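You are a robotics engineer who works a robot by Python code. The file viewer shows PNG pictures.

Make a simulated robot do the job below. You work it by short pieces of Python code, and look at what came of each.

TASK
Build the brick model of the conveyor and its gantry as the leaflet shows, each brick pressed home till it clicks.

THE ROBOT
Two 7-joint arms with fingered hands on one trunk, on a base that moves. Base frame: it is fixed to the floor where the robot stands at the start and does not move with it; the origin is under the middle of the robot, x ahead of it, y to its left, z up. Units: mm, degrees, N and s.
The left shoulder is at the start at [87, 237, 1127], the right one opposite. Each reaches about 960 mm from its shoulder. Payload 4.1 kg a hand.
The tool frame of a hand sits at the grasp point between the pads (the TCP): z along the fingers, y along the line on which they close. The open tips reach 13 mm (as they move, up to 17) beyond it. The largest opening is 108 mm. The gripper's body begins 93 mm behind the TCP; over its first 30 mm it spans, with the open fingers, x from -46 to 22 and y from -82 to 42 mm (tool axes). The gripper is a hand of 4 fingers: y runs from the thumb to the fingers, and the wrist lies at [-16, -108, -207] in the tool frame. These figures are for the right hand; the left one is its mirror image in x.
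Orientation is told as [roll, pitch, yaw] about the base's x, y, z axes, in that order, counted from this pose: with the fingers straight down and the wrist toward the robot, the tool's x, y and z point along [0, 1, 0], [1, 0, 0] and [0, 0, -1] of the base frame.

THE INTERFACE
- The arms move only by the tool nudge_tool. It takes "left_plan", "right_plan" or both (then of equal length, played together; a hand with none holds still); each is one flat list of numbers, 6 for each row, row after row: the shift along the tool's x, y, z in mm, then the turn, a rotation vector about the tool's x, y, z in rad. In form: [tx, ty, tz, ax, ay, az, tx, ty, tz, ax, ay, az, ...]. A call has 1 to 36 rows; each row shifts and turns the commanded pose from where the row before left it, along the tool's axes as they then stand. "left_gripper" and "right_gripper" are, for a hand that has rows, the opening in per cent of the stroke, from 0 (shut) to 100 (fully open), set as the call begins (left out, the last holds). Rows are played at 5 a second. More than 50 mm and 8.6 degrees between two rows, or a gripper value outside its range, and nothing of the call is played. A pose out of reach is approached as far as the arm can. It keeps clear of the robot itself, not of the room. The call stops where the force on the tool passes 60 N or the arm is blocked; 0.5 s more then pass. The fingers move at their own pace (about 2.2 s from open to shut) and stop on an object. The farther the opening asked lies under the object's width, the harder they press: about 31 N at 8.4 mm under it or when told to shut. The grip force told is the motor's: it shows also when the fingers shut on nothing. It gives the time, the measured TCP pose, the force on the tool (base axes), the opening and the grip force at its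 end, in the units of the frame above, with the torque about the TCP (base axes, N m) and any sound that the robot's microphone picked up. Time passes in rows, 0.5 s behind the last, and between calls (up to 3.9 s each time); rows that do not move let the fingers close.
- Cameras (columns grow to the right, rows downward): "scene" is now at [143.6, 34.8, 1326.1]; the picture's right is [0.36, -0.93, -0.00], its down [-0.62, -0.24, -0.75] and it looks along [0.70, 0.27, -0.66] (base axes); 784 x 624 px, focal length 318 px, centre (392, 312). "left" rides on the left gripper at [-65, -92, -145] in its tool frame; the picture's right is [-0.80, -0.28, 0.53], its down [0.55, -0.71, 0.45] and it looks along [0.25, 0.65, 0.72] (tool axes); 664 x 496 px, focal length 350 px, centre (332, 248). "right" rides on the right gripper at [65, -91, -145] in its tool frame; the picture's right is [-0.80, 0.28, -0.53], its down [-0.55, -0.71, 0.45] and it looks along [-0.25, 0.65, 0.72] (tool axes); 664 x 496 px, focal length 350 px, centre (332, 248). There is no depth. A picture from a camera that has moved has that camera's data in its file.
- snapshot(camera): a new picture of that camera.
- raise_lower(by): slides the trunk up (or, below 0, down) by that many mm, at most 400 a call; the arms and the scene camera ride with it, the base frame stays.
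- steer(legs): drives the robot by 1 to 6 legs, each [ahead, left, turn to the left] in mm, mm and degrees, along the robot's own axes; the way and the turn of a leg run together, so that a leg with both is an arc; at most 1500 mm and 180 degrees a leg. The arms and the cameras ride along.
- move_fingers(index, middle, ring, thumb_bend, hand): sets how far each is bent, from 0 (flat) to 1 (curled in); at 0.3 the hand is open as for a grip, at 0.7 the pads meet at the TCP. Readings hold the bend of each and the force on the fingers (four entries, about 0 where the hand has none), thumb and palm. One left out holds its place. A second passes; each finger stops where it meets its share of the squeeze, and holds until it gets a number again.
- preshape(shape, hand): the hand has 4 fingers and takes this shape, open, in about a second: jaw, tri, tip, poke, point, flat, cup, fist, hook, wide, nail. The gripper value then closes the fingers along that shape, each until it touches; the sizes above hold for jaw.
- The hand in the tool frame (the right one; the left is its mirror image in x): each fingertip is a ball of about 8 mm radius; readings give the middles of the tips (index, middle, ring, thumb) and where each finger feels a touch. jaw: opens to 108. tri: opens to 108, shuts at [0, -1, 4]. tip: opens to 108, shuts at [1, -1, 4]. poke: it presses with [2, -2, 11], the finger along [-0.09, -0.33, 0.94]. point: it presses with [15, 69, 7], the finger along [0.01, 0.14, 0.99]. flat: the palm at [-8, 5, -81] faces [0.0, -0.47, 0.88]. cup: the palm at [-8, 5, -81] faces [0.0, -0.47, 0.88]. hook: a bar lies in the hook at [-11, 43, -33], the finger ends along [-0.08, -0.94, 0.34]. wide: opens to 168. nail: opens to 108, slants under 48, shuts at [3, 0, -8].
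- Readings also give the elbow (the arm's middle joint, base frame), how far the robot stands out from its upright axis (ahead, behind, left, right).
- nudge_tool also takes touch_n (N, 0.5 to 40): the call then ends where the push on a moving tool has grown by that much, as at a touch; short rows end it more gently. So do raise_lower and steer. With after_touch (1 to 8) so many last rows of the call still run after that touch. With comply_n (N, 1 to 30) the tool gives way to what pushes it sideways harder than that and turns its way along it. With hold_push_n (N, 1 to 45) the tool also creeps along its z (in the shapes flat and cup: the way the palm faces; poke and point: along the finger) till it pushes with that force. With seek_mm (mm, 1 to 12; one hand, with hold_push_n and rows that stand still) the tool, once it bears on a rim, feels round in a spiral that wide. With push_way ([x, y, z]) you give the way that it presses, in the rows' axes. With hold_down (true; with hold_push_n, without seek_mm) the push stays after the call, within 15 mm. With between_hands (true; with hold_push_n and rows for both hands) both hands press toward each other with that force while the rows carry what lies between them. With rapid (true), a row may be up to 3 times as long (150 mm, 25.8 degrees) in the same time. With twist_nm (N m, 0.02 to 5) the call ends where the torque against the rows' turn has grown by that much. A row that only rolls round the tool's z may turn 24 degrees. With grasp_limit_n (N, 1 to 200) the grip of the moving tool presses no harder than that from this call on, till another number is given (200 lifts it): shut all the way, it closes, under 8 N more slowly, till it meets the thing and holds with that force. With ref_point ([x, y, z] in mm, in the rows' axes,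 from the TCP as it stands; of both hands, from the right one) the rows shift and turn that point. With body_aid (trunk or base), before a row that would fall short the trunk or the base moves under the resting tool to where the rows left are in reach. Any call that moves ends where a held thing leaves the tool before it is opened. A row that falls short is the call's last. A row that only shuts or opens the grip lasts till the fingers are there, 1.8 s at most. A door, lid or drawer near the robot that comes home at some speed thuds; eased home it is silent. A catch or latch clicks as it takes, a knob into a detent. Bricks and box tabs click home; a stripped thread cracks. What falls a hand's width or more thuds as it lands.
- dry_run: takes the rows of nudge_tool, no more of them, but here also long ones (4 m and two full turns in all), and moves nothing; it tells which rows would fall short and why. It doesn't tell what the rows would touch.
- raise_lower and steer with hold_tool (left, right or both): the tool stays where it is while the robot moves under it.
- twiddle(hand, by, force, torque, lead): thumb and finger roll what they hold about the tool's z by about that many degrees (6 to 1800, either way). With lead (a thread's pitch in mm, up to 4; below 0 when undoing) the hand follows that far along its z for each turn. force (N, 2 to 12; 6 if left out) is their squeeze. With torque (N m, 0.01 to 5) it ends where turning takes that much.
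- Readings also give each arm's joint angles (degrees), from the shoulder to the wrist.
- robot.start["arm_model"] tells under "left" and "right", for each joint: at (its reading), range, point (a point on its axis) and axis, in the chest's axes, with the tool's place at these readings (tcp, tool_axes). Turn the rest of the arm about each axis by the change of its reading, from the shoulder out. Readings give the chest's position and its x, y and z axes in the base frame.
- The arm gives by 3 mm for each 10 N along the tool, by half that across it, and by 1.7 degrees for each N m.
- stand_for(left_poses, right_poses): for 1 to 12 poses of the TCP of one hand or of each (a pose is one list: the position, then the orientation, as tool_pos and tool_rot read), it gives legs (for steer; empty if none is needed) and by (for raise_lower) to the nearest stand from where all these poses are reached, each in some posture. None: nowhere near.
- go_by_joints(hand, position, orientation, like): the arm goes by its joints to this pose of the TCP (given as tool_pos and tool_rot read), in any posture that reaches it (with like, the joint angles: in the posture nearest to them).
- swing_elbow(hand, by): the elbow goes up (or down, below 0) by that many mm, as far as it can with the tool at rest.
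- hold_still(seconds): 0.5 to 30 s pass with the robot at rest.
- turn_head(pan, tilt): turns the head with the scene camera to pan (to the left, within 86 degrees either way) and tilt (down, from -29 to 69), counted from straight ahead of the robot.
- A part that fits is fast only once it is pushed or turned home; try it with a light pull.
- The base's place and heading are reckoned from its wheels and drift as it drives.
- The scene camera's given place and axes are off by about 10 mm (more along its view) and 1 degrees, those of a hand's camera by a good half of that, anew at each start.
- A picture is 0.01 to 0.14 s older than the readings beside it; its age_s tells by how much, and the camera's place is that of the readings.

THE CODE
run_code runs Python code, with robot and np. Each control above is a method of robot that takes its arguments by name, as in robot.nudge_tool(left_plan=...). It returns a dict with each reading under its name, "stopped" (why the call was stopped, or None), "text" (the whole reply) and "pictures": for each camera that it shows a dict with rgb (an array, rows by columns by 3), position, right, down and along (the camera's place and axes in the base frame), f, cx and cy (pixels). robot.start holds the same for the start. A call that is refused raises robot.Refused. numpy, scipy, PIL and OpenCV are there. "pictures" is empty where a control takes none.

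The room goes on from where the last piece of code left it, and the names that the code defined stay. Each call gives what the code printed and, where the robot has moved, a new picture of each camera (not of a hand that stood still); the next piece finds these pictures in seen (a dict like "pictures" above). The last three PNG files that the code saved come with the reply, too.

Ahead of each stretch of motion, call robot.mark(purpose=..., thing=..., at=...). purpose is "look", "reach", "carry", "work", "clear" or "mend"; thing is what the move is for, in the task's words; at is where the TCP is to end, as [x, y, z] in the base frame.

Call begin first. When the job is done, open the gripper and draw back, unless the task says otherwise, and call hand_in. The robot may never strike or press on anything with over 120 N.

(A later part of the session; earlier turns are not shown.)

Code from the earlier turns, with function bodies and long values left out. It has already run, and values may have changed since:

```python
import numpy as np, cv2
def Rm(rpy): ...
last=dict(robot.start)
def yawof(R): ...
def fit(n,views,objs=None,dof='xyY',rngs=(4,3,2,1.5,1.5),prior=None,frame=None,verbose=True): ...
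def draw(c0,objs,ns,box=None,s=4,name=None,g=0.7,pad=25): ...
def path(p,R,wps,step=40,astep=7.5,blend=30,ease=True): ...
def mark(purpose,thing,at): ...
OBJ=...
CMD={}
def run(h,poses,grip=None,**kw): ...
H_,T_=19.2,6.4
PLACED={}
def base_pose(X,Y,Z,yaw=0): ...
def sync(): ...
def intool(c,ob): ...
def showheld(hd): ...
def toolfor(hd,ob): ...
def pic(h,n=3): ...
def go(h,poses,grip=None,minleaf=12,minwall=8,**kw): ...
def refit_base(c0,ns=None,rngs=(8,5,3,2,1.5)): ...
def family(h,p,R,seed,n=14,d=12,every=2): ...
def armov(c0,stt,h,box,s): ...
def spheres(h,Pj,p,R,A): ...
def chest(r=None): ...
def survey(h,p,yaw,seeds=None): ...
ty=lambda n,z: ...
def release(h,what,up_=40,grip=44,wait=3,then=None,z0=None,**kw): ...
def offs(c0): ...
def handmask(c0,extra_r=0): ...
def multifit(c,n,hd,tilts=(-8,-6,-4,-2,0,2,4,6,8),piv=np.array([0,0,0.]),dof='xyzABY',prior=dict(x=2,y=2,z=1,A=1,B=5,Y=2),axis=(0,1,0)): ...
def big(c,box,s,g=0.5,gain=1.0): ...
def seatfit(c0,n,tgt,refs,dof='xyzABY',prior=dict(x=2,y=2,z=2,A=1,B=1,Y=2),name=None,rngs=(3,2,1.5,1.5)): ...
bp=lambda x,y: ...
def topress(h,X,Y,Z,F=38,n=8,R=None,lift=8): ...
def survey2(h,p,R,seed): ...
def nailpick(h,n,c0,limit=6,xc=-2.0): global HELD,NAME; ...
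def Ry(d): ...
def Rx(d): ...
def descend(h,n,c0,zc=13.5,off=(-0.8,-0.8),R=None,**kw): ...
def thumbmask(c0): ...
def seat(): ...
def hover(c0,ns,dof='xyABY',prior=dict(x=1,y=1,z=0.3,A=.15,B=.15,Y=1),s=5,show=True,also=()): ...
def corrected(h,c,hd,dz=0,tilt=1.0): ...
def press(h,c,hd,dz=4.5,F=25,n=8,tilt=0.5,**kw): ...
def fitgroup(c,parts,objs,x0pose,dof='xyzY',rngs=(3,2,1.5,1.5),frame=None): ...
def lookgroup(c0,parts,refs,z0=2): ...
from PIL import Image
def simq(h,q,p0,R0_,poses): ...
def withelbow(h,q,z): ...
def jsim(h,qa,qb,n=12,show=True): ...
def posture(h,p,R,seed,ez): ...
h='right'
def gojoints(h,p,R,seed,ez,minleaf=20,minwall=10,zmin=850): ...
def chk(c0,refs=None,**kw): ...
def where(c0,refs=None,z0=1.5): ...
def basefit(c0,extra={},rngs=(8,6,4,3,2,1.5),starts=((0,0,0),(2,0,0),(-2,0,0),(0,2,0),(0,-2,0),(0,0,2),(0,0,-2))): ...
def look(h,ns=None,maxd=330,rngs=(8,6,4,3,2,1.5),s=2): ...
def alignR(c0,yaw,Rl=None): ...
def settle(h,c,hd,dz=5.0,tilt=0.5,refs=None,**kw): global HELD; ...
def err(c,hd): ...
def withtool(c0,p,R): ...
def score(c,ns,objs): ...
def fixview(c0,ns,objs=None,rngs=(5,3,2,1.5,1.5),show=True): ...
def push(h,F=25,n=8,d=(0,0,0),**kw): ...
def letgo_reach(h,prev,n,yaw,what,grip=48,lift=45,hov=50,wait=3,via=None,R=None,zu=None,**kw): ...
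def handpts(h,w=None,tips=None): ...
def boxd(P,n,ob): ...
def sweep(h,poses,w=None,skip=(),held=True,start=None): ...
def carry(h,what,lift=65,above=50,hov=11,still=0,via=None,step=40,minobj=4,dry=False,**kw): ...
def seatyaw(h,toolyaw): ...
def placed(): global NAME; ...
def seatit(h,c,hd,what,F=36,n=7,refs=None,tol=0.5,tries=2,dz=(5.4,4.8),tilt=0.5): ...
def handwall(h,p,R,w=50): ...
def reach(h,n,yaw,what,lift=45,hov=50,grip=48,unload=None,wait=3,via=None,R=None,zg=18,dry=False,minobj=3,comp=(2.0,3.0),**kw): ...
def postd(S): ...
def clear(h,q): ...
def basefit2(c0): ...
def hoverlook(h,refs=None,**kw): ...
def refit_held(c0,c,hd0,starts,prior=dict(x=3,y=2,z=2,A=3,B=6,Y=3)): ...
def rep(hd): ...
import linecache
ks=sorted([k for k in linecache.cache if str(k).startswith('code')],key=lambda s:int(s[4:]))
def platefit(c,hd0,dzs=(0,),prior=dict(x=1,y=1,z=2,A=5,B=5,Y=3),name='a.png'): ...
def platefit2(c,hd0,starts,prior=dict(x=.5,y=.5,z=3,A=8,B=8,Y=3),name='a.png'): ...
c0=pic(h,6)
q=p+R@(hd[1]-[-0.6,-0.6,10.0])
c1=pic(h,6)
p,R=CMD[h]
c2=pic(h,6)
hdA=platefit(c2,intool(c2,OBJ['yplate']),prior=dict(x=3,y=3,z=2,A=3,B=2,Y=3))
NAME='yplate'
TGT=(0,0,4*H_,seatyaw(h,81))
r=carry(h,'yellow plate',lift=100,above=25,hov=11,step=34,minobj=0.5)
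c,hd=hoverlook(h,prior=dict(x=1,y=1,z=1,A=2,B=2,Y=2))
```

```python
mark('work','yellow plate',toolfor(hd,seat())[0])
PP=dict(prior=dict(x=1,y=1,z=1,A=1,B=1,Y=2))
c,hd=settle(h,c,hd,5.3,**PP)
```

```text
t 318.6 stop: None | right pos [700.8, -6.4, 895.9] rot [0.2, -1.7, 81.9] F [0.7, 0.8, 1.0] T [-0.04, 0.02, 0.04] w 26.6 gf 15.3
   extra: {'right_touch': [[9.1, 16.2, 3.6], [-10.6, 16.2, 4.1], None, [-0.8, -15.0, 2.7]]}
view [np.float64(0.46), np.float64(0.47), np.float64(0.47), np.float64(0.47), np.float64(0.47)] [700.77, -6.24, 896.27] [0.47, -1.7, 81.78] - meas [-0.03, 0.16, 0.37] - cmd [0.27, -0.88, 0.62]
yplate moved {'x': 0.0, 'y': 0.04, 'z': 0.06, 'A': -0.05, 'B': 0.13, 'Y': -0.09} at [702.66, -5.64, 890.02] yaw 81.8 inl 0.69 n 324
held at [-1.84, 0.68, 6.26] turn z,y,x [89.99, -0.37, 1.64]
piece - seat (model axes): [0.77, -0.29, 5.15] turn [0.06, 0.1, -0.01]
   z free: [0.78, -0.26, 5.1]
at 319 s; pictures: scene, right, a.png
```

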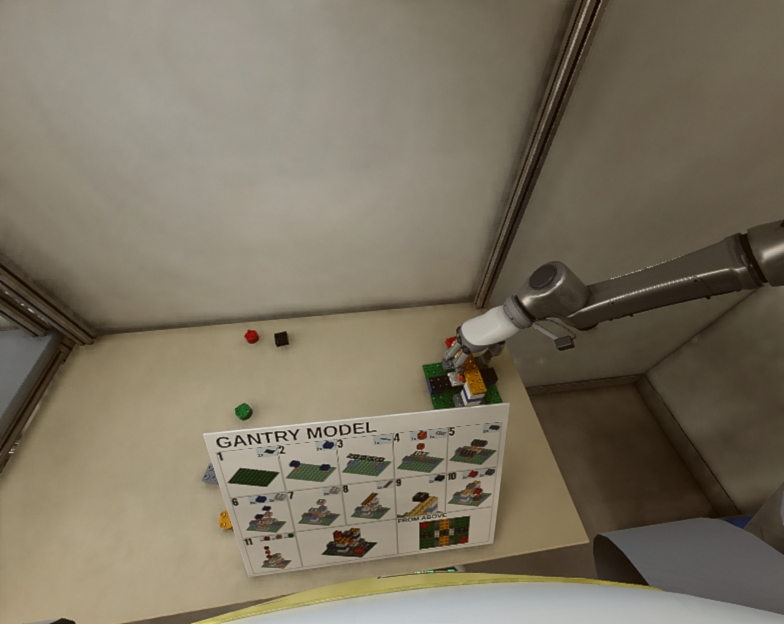

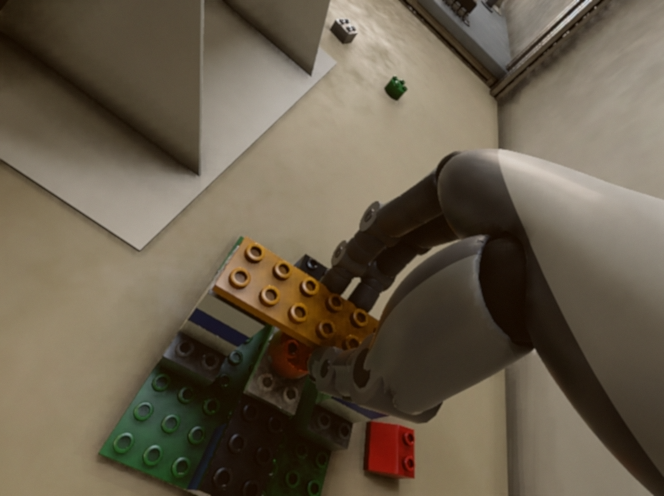

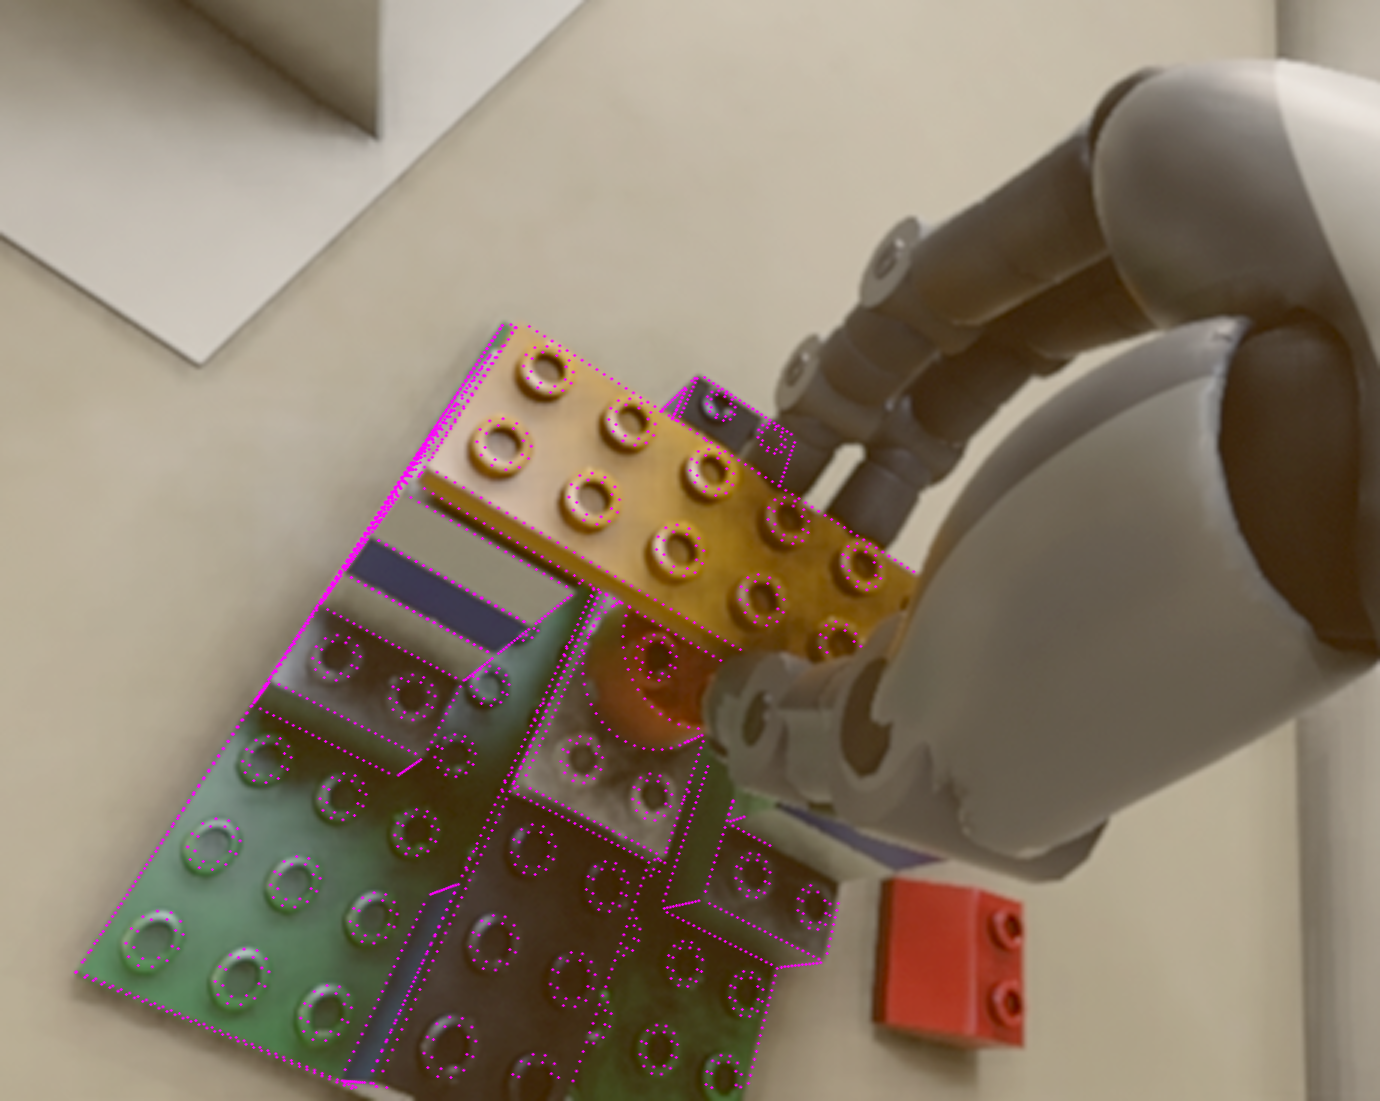

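```python
HELD=hd
r=push(h,7,5,d=(-0.8,0.4,0));print(r.get('right_touch'))
def where2(c0,z0=3):
    refs=['base']+list(PLACED);Rt,tt=seat();o=dict(OBJ);o[NAME]=(Rt,tt+[0,0,z0])
    c=fixview(c0,refs,objs=o);ch=dict(c);ch['mask']=thumbmask(c0)
    for dof in('z','xyzY','zAB','xyzABY'):
        o2=dict(o);x=fitgroup(ch,[(NAME,0,0)],o2,(Rt,tt+[0,0,z0]),dof=dof,rngs=(4,3,2,1.5));v=x[0].copy();v[dof.index('z')]+=z0;print('  ',dof,v.round(2).tolist(),'cost %.3f'%(x[1]/x[2]))
    draw(ch,o2,[NAME]+list(refs),box=(150,210,450,450),s=4,name='a.png',g=0.6);return ch,o2
c0=pic(h,6);ch,o2=where2(c0);showheld(intool(ch,o2[NAME]))
```

```text
t 320.1 stop: None | right pos [700.2, -5.8, 894.3] rot [0.2, -1.7, 81.9] F [-0.2, -1.0, 7.1] T [0.0, 0.0, 0.0] w 26.6 gf 15.0
   extra: {'left_mean force': [-0.45, 0.06, -0.02], 'right_mean force': [0.88, -0.23, 5.8], 'right_touch': [[8.5, 15.8, 3.9], [-9.5, 15.9, 3.5], None, [-1.6, -15.4, 2.9]]}
HEARD None cmd moved [-1.4 -0.5 -5.1]
[[8.5, 15.8, 3.9], [-9.5, 15.9, 3.5], None, [-1.6, -15.4, 2.9]]
view [np.float64(0.48), np.float64(0.48), np.float64(0.48), np.float64(0.48), np.float64(0.48)] [699.95, -5.55, 893.46] [0.19, -1.78, 81.68] - meas [-0.25, 0.25, -0.84] - cmd [0.89, 0.26, 2.96]
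   z [3.5] cost 0.035
   xyzY [-0.05, -0.03, 3.54, -0.02] cost 0.035
   zAB [3.47, -0.03, 0.05] cost 0.035
   xyzABY [-0.25, -0.01, 3.42, -0.25, 0.91, 0.5] cost 0.034
held at [-1.69, 0.42, 5.18] turn z,y,x [89.37, 0.72, 2.03]
at 320 s; pictures: scene, a.png
```

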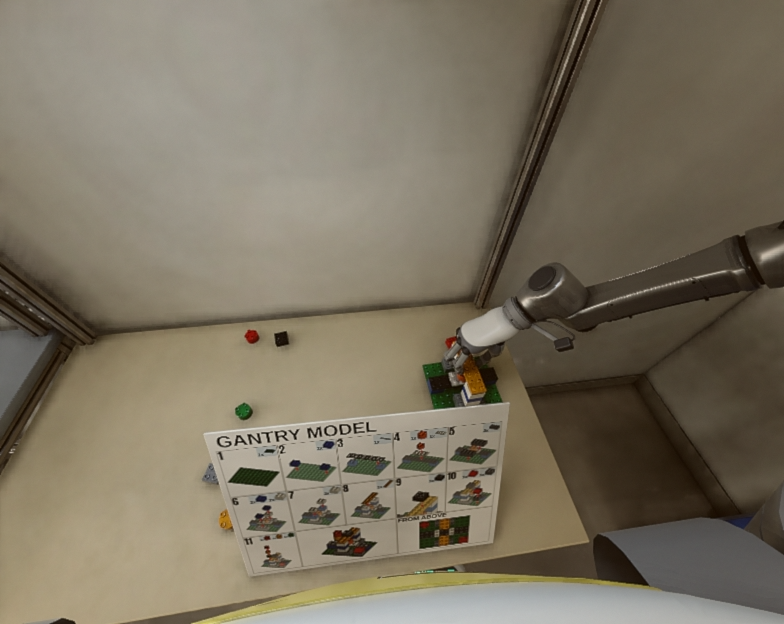

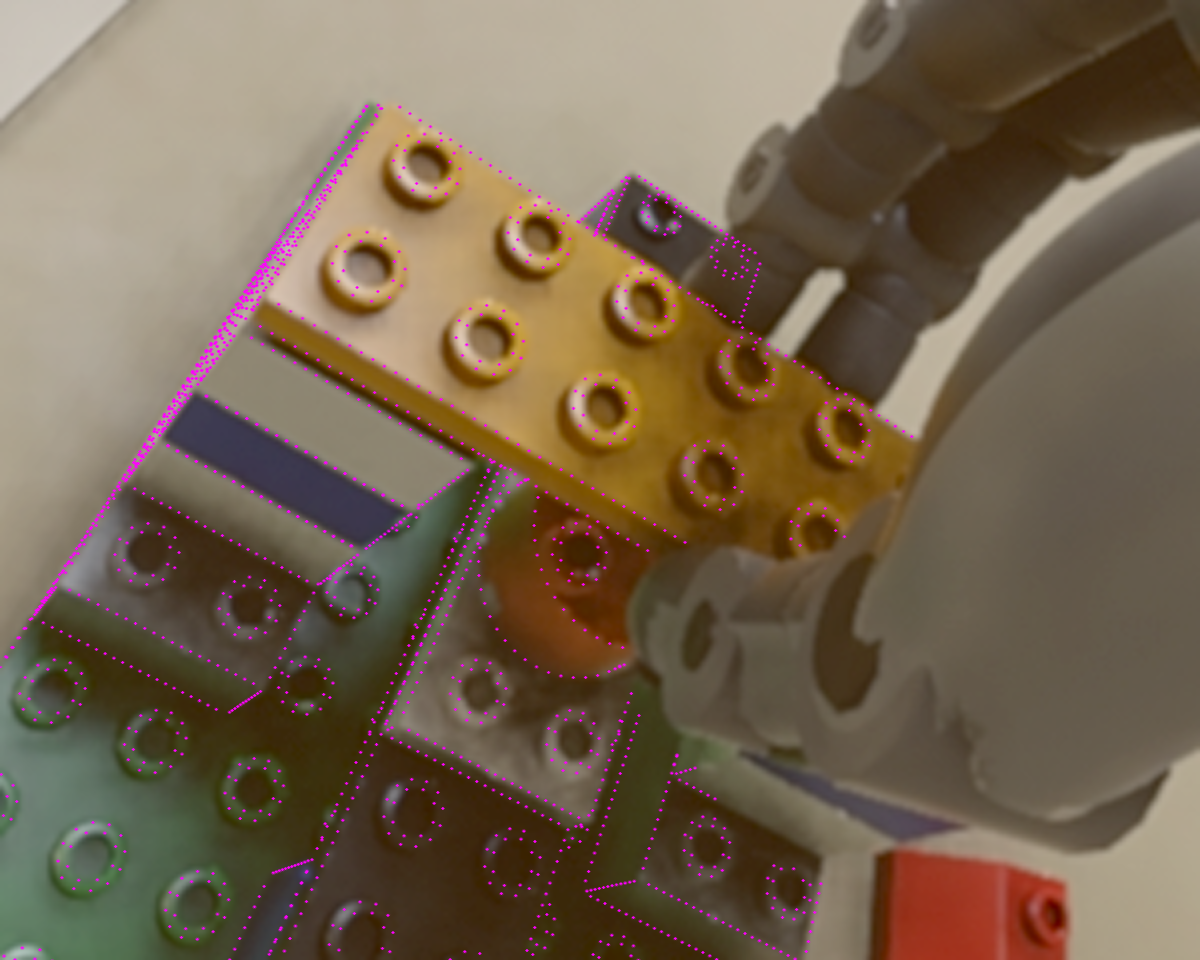

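```python
p,R=CMD[h];Rv=Rm([0,0,yawof(OBJ['base'][0])+90])
def toptarget(X,Y,Z):return base_pose(X,Y-1.5,Z+4.4+11.5)[1]+Rv@np.array([-0.9,0,0])+[-1,0,0]
t=toptarget(-48,0,4*H_+3.5+T_);q=np.r_[p[:2]+[0.8,0.4],894.5]
mark('work','yellow plate',t)
r=go(h,[(q,R)]*2+path(q,R,[(np.r_[q[:2],t[2]+10],R),(t+[0,0,8],Rv)],step=22,blend=8),grip=41,grasp_limit_n=200)
r=run(h,[CMD[h]],grip=2)
c0=pic(h,4);NAME=None;PLACED['yplate']=(0,0,4*H_+3.5,90);sync();basefit2(c0);refit_base(c0,rngs=(3,2,1.5));del PLACED['yplate'],OBJ['yplate'];NAME='yplate'
ch,o2=where2(c0);print(toptarget(-48,0,4*H_+3.5+T_)-ch['tool'][0],last['right_fingertips'])
```

```text
rows 7 ik True leaf 92 (row 6, part 18) wall 145 end elbow [ 493. -287. 1359.] q [  79.   75. -127.  115.  -31.   18.   76.] | short: None
t 321.9 stop: None | right pos [653.3, 0.4, 921.4] rot [-0.2, -0.2, 81.8] F [-0.2, -0.2, 0.8] T [0.04, -0.03, -0.01] w 43.1 gf 0.0
   real clear [ 88.  18. 198.] elbow [486.5, -287.2, 1358.7] q [78.8, 76.2, -127.1, 116.3, -31.9, 17.5, 76.5]
t 324.0 stop: None | right pos [654.4, -0.1, 920.3] rot [-0.1, -0.3, 81.8] F [-0.4, 0.1, 0.7] T [0.0, 0.0, -0.03] w 4.1 gf 0.1
   extra: {'left_mean force': [0.08, 0.2, 0.0], 'right_mean force': [-0.13, -0.11, 0.09]}
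basefit inl 0.76 [-0.67, -0.33, 0.24]
base moved [0.39, -0.35, 0.0] turn -0.01 now [701.7  -5.9 801.8] -7.96
view [np.float64(0.56), np.float64(0.56), np.float64(0.56), np.float64(0.56), np.float64(0.56)] [654.01, 0.26, 921.28] [-0.04, -0.35, 81.79] - meas [-0.39, 0.36, 0.98] - cmd [-0.09, 0.28, 2.61]
   z [3.48] cost 0.031
   xyzY [0.35, 0.31, 2.71, 0.0] cost 0.029
   zAB [3.26, -0.05, 0.25] cost 0.030
   xyzABY [-5.28, -4.99, 11.0, -7.27, 4.57, 2.53] cost 0.043
[ -0.2  -1.2 -10.6] [[8.8, 5.6, 2.7], [-10.4, 4.1, 1.7], [-27.0, -6.9, -62.2], [1.4, -5.2, 0.6]]
at 324 s; pictures: scene, right, a.png
```

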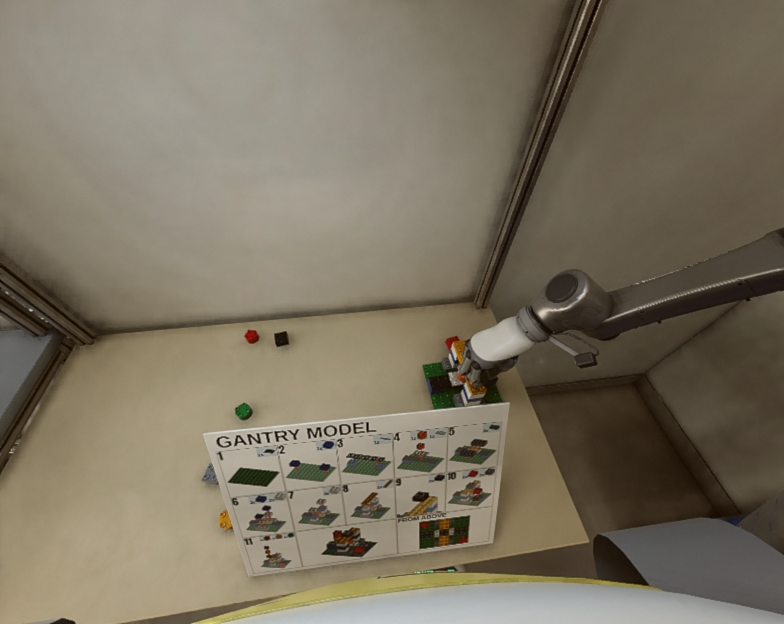

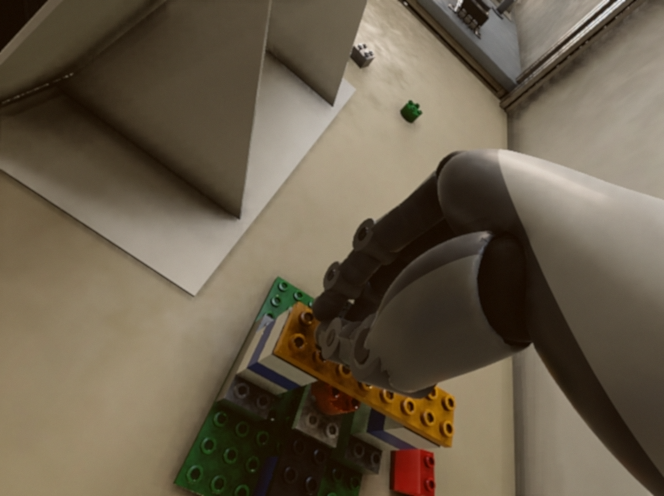

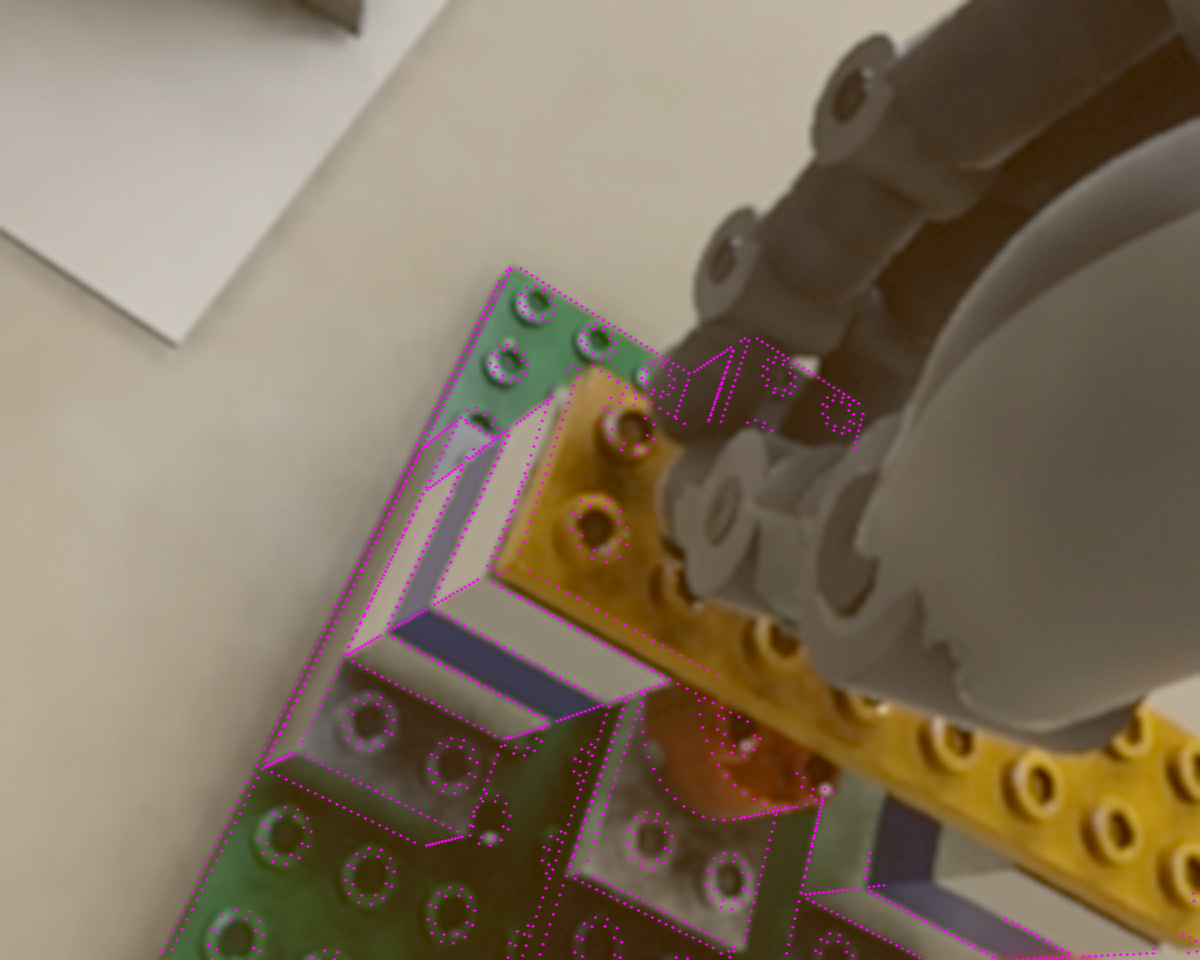

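```python
p,R=CMD[h];t=toptarget(-46,0,4*H_+3.5+T_)
r=push(h,38,9,d=np.r_[t[:2]-p[:2],-5]);print(r.get('right_touch'),r['right_fingertips'])
c0=pic(h,6)
def where3(c0,z0=2,box=(230,250,480,470)):
    refs=['base']+list(PLACED);Rt,tt=seat();o=dict(OBJ);o[NAME]=(Rt,tt+[0,0,z0])
    c=fixview(c0,refs,objs=o);ch=dict(c);ch['mask']=thumbmask(c0)
    for dof in('z','zB'):
        o2=dict(o);x=fitgroup(ch,[(NAME,0,0)],o2,(Rt,tt+[0,0,z0]),dof=dof,rngs=(4,3,2,1.5));v=x[0].copy();v[dof.index('z')]+=z0;print('  ',dof,v.round(2).tolist(),'cost %.3f'%(x[1]/x[2]))
    draw(ch,o2,[NAME],box=box,s=4,name='a.png',g=0.6);Image.fromarray(big(c0,box,5,0.55,1.1)).save('b.png');return ch,o2
ch,o2=where3(c0)
```

```text
t 326.3 stop: None | right pos [654.9, 1.8, 906.4] rot [0.2, -0.5, 82.0] F [-3.9, -2.5, 37.7] T [0.2, -0.01, 0.06] w 0.5 gf 0.0
   extra: {'left_mean force': [0.06, 0.07, 0.04], 'right_mean force': [-1.69, 0.65, 29.07], 'right_touch': [[6.7, 7.7, 11.9], [-9.9, 5.4, 12.1], None, [-5.8, -14.2, 12.6]]}
HEARD None cmd moved [  1.4  -0.5 -27.7]
[[6.7, 7.7, 11.9], [-9.9, 5.4, 12.1], None, [-5.8, -14.2, 12.6]] [[8.8, 5.9, 3.4], [-8.7, 7.9, 4.8], [-27.1, -7.2, -59.9], [-0.1, -12.4, 3.4]]
view [np.float64(0.55), np.float64(0.55), np.float64(0.55)] [655.28, 1.66, 906.27] [0.17, -0.63, 81.95] - meas [0.38, -0.14, -0.13] - cmd [-0.22, 2.16, 15.27]
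   z [-0.14] cost 0.035
   zB [1.86, -1.72] cost 0.028
at 326 s; pictures: scene, right, a.png, b.png
```

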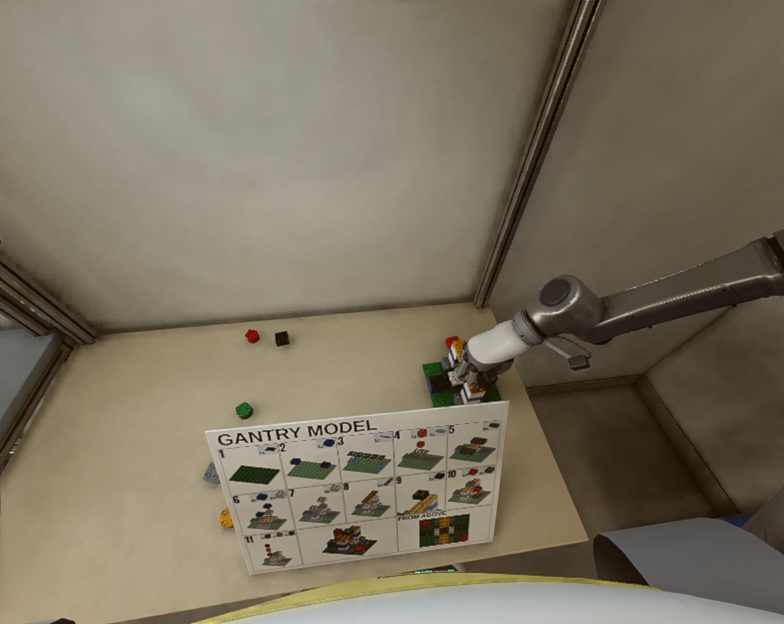

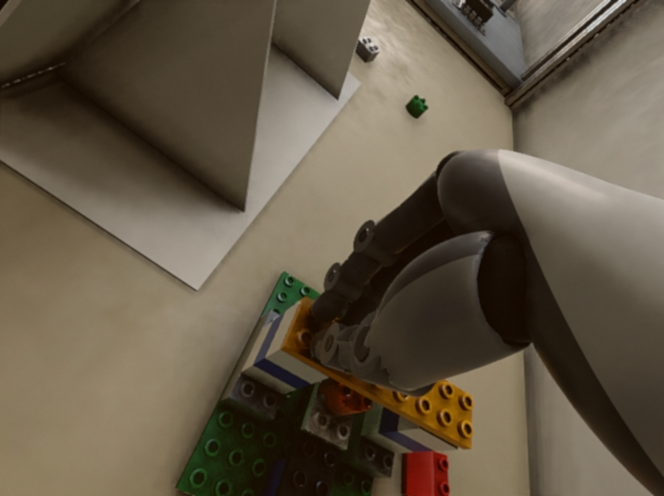

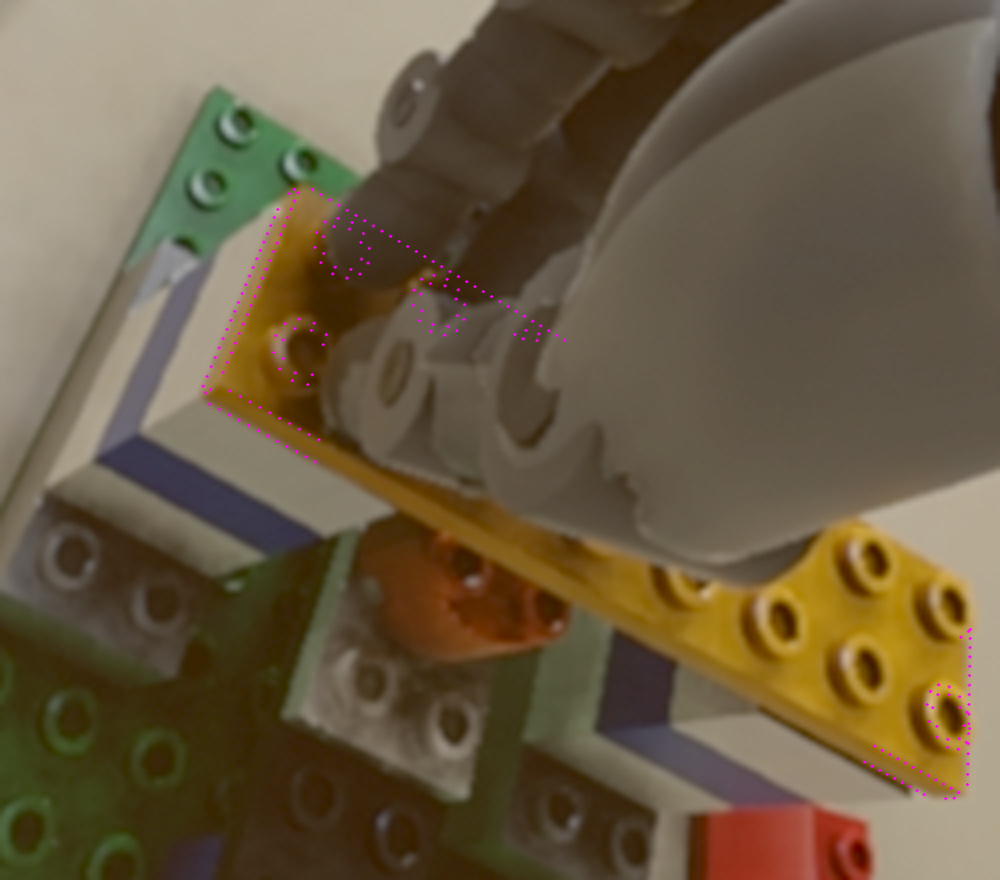

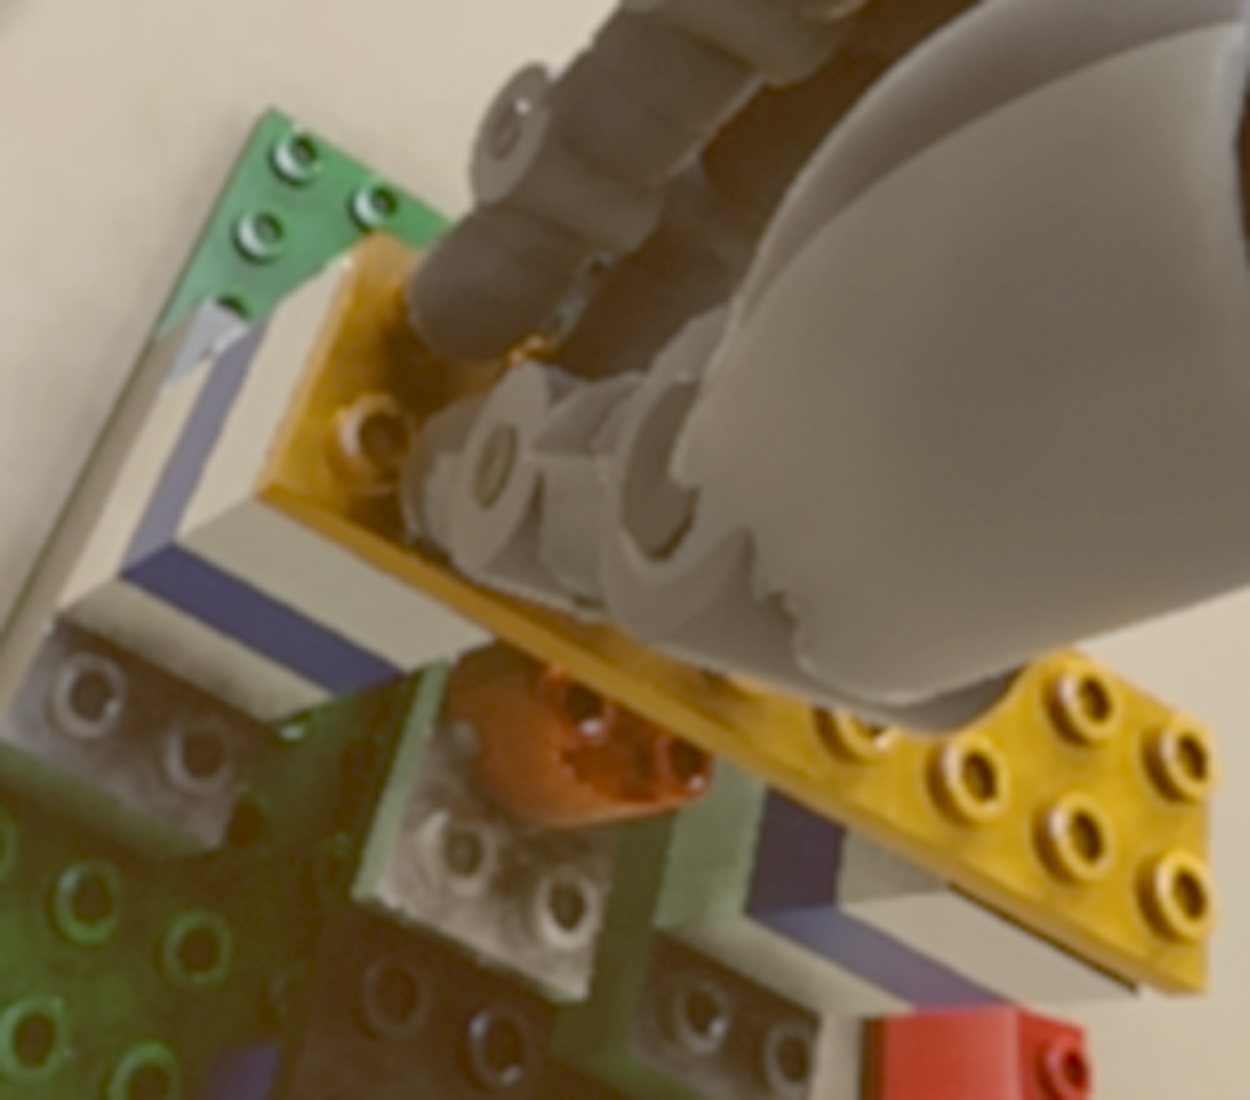

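```python
p,R=CMD[h];t=toptarget(47,0.5,4*H_+3.3+T_);mark('work','yellow plate',t)
q=np.r_[p[:2]+[0.5,2.0],909.5]
r=go(h,[(q,R)]+path(q,R,[(np.r_[q[:2],921],R),(np.r_[t[:2],921],Rv),(t+[0,0,5],Rv)],step=36,blend=8))
c0=pic(h,4);NAME=None;basefit2(c0);NAME='yplate';t=toptarget(47,0.5,4*H_+3.3+T_);p,R=CMD[h]
r=push(h,40,9,d=np.r_[t[:2]-p[:2],-2]);print(r.get('right_touch'),r['right_fingertips'])
c0=pic(h,6);ch,o2=where3(c0,z0=0.5,box=(130,160,400,420))
```

```text
rows 6 ik True leaf 95 (row 1, part 18) wall 98 end elbow [ 536. -261. 1342.] q [  78.   67. -121.   99.  -24.   29.   74.] | short: None
t 328.2 stop: None | right pos [747.5, -14.2, 915.4] rot [0.1, 0.2, 82.0] F [0.5, 0.7, 0.7] T [0.0, 0.02, -0.01] w 1.5 gf 0.0
   real clear [155.  19. 101.] elbow [537.5, -264.3, 1344.9] q [78.8, 68.2, -121.5, 100.2, -24.6, 27.9, 74.8]
basefit inl 0.62 [0.26, 0.84, 0.02]
t 330.5 stop: None | right pos [748.8, -8.7, 906.3] rot [0.1, -0.6, 82.2] F [-3.8, -0.1, 41.0] T [0.33, 0.17, 0.02] w 2.8 gf 0.0
   extra: {'left_mean force': [-0.18, -0.04, 0.04], 'right_mean force': [-3.77, 1.77, 32.09], 'right_touch': [[6.2, 6.6, 12.0], [-13.8, 5.8, 12.2], None, [3.9, -13.7, 13.0]]}
HEARD None cmd moved [ -0.5   0.2 -27.5]
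[[6.2, 6.6, 12.0], [-13.8, 5.8, 12.2], None, [3.9, -13.7, 13.0]] [[8.8, 6.1, 3.9], [-10.5, 9.1, 4.0], [-27.1, -7.2, -59.9], [1.0, -11.7, 2.7]]
view [np.float64(0.52), np.float64(0.52), np.float64(0.52)] [747.33, -9.72, 905.66] [-0.06, -0.81, 82.17] - meas [-1.47, -1.02, -0.64] - cmd [-0.11, 3.59, 17.66]
   z [0.3] cost 0.031
   zB [0.28, 0.06] cost 0.030
at 330 s; pictures: scene, right, a.png, b.png
```

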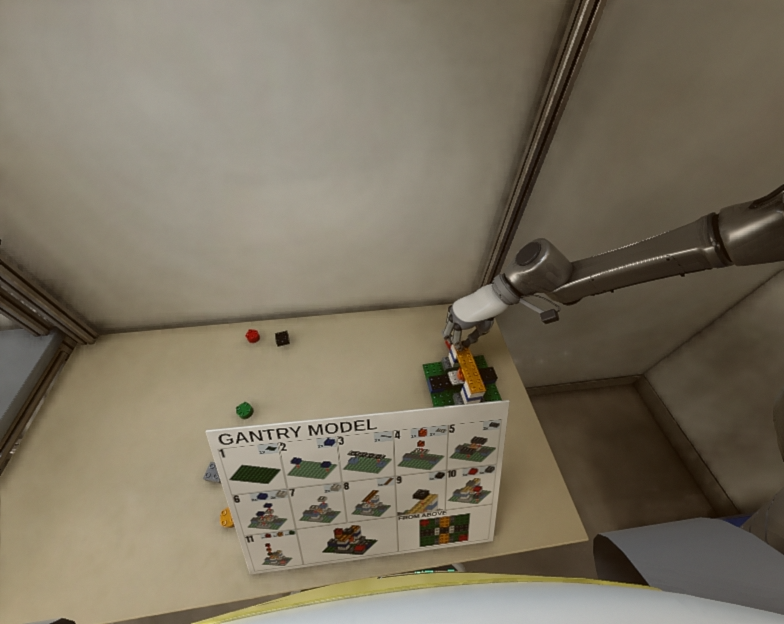

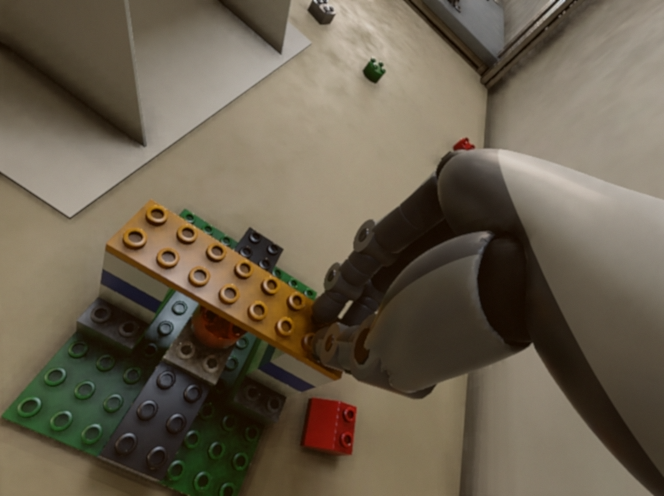

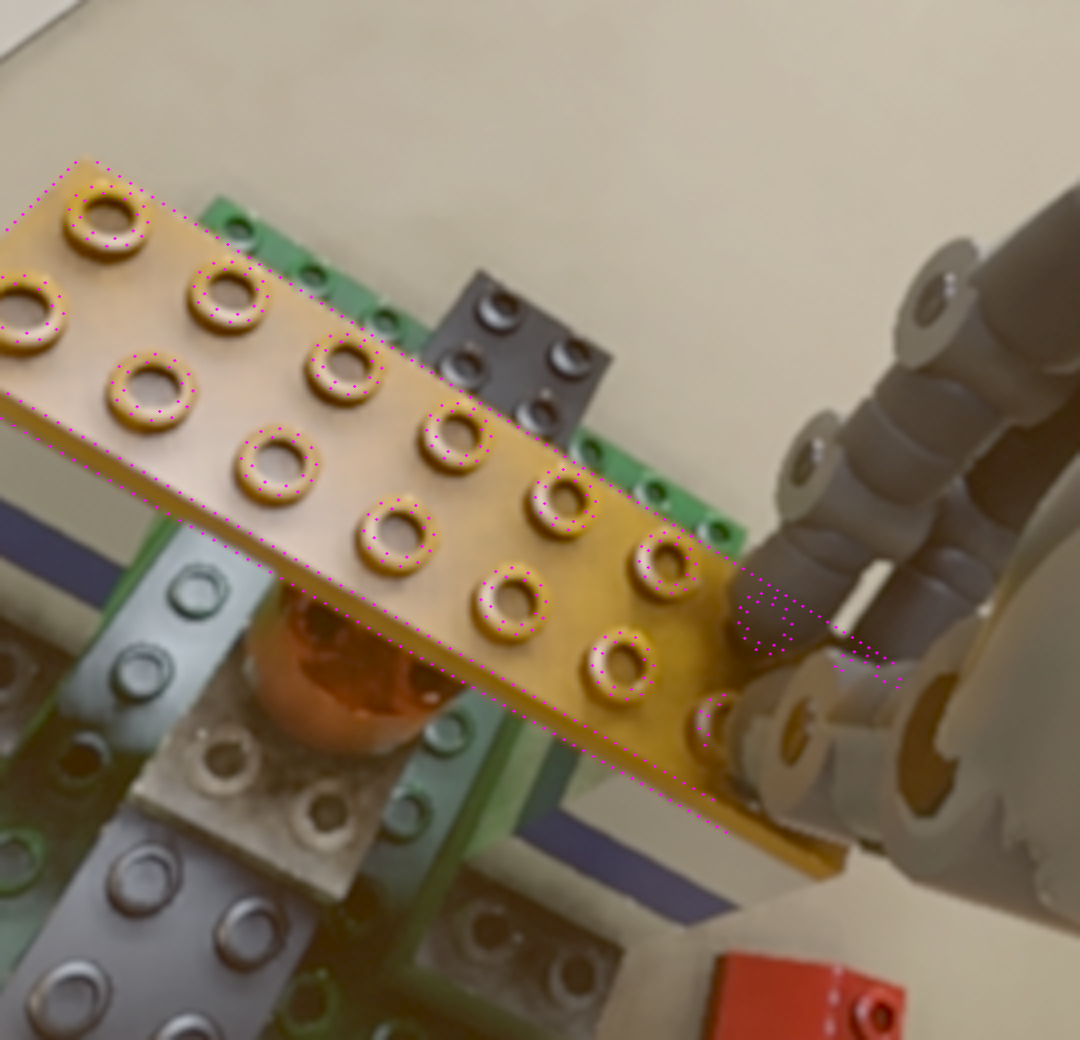

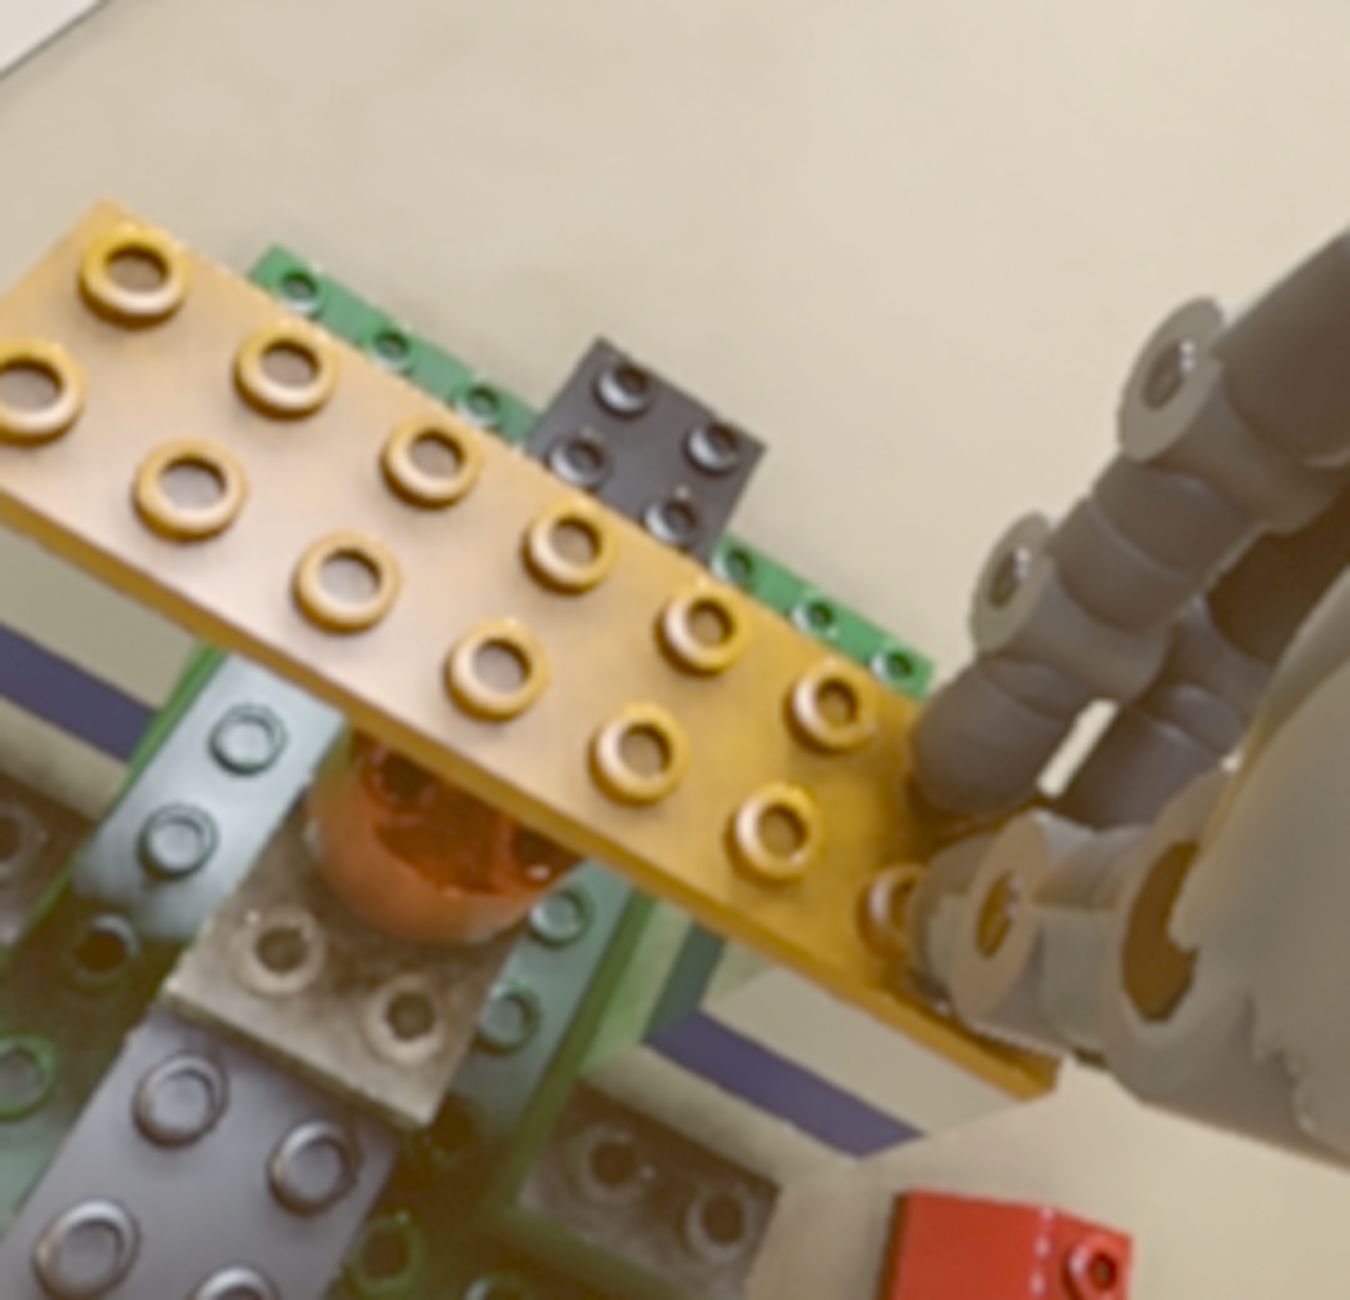

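```python
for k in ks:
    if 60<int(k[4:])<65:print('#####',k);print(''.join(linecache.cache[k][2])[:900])
c0=pic(h,12)
Image.fromarray(np.hstack([big(c0,(95,225,195,325),8,0.6,1.2),big(c0,(250,315,350,415),8,0.6,1.2)])).save('a.png')
refs=['base']+list(PLACED);Rt,tt=seat();o=dict(OBJ);o[NAME]=(Rt,tt);c=fixview(c0,refs,objs=o)
for n in ('whiteA','whiteD','blue1','blue2'):
    x=fitgroup(c,[(n,0,0)],dict(o),OBJ[n],dof='z',rngs=(2,1.5));print(n,x[0].round(2))
for dof in ('z','zB','zAB','zA'):
    x=fitgroup(c,[(NAME,0,0)],dict(o),(Rt,tt),dof=dof,rngs=(2,1.5,1.5));print(dof,x[0].round(2),x[1]/x[2])
```

```text
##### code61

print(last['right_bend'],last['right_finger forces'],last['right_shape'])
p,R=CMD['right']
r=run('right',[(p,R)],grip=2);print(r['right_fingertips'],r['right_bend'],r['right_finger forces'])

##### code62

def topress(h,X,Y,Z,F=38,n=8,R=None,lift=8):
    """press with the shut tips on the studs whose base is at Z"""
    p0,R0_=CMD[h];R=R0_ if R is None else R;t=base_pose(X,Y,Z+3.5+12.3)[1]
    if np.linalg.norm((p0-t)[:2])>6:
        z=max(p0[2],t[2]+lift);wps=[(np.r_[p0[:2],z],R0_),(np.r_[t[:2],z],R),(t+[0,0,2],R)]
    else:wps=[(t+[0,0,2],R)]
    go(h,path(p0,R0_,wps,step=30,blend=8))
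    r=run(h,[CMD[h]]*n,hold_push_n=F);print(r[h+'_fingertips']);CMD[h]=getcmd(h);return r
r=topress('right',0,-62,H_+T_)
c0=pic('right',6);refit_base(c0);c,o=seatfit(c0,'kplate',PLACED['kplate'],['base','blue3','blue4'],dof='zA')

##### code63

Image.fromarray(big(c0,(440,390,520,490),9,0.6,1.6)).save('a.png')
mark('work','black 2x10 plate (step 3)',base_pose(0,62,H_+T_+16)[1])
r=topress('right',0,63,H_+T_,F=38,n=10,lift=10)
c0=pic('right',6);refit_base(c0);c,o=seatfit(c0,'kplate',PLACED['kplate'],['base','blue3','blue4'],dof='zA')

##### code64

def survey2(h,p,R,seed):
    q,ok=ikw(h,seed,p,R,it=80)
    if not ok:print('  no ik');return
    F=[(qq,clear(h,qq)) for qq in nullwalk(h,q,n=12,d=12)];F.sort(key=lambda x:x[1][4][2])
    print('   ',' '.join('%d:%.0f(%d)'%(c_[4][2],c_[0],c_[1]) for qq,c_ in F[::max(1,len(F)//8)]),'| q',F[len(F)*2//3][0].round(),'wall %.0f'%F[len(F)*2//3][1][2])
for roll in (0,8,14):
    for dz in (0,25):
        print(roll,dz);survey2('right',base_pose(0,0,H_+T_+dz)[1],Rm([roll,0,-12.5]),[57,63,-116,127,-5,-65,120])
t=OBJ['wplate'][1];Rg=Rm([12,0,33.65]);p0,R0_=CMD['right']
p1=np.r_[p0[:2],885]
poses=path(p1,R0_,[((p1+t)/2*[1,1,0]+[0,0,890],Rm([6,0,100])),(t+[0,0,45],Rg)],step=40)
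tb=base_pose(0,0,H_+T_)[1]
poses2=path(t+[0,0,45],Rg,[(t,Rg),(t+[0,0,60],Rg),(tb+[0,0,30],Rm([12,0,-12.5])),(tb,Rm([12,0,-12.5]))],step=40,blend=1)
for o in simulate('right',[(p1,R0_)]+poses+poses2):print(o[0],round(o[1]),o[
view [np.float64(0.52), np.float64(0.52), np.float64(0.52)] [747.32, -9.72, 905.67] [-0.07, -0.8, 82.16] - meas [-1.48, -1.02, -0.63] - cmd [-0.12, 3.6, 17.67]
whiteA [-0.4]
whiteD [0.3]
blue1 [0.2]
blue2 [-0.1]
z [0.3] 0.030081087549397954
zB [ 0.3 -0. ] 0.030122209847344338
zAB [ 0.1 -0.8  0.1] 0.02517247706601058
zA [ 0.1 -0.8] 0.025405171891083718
at 330 s; pictures: a.png
```

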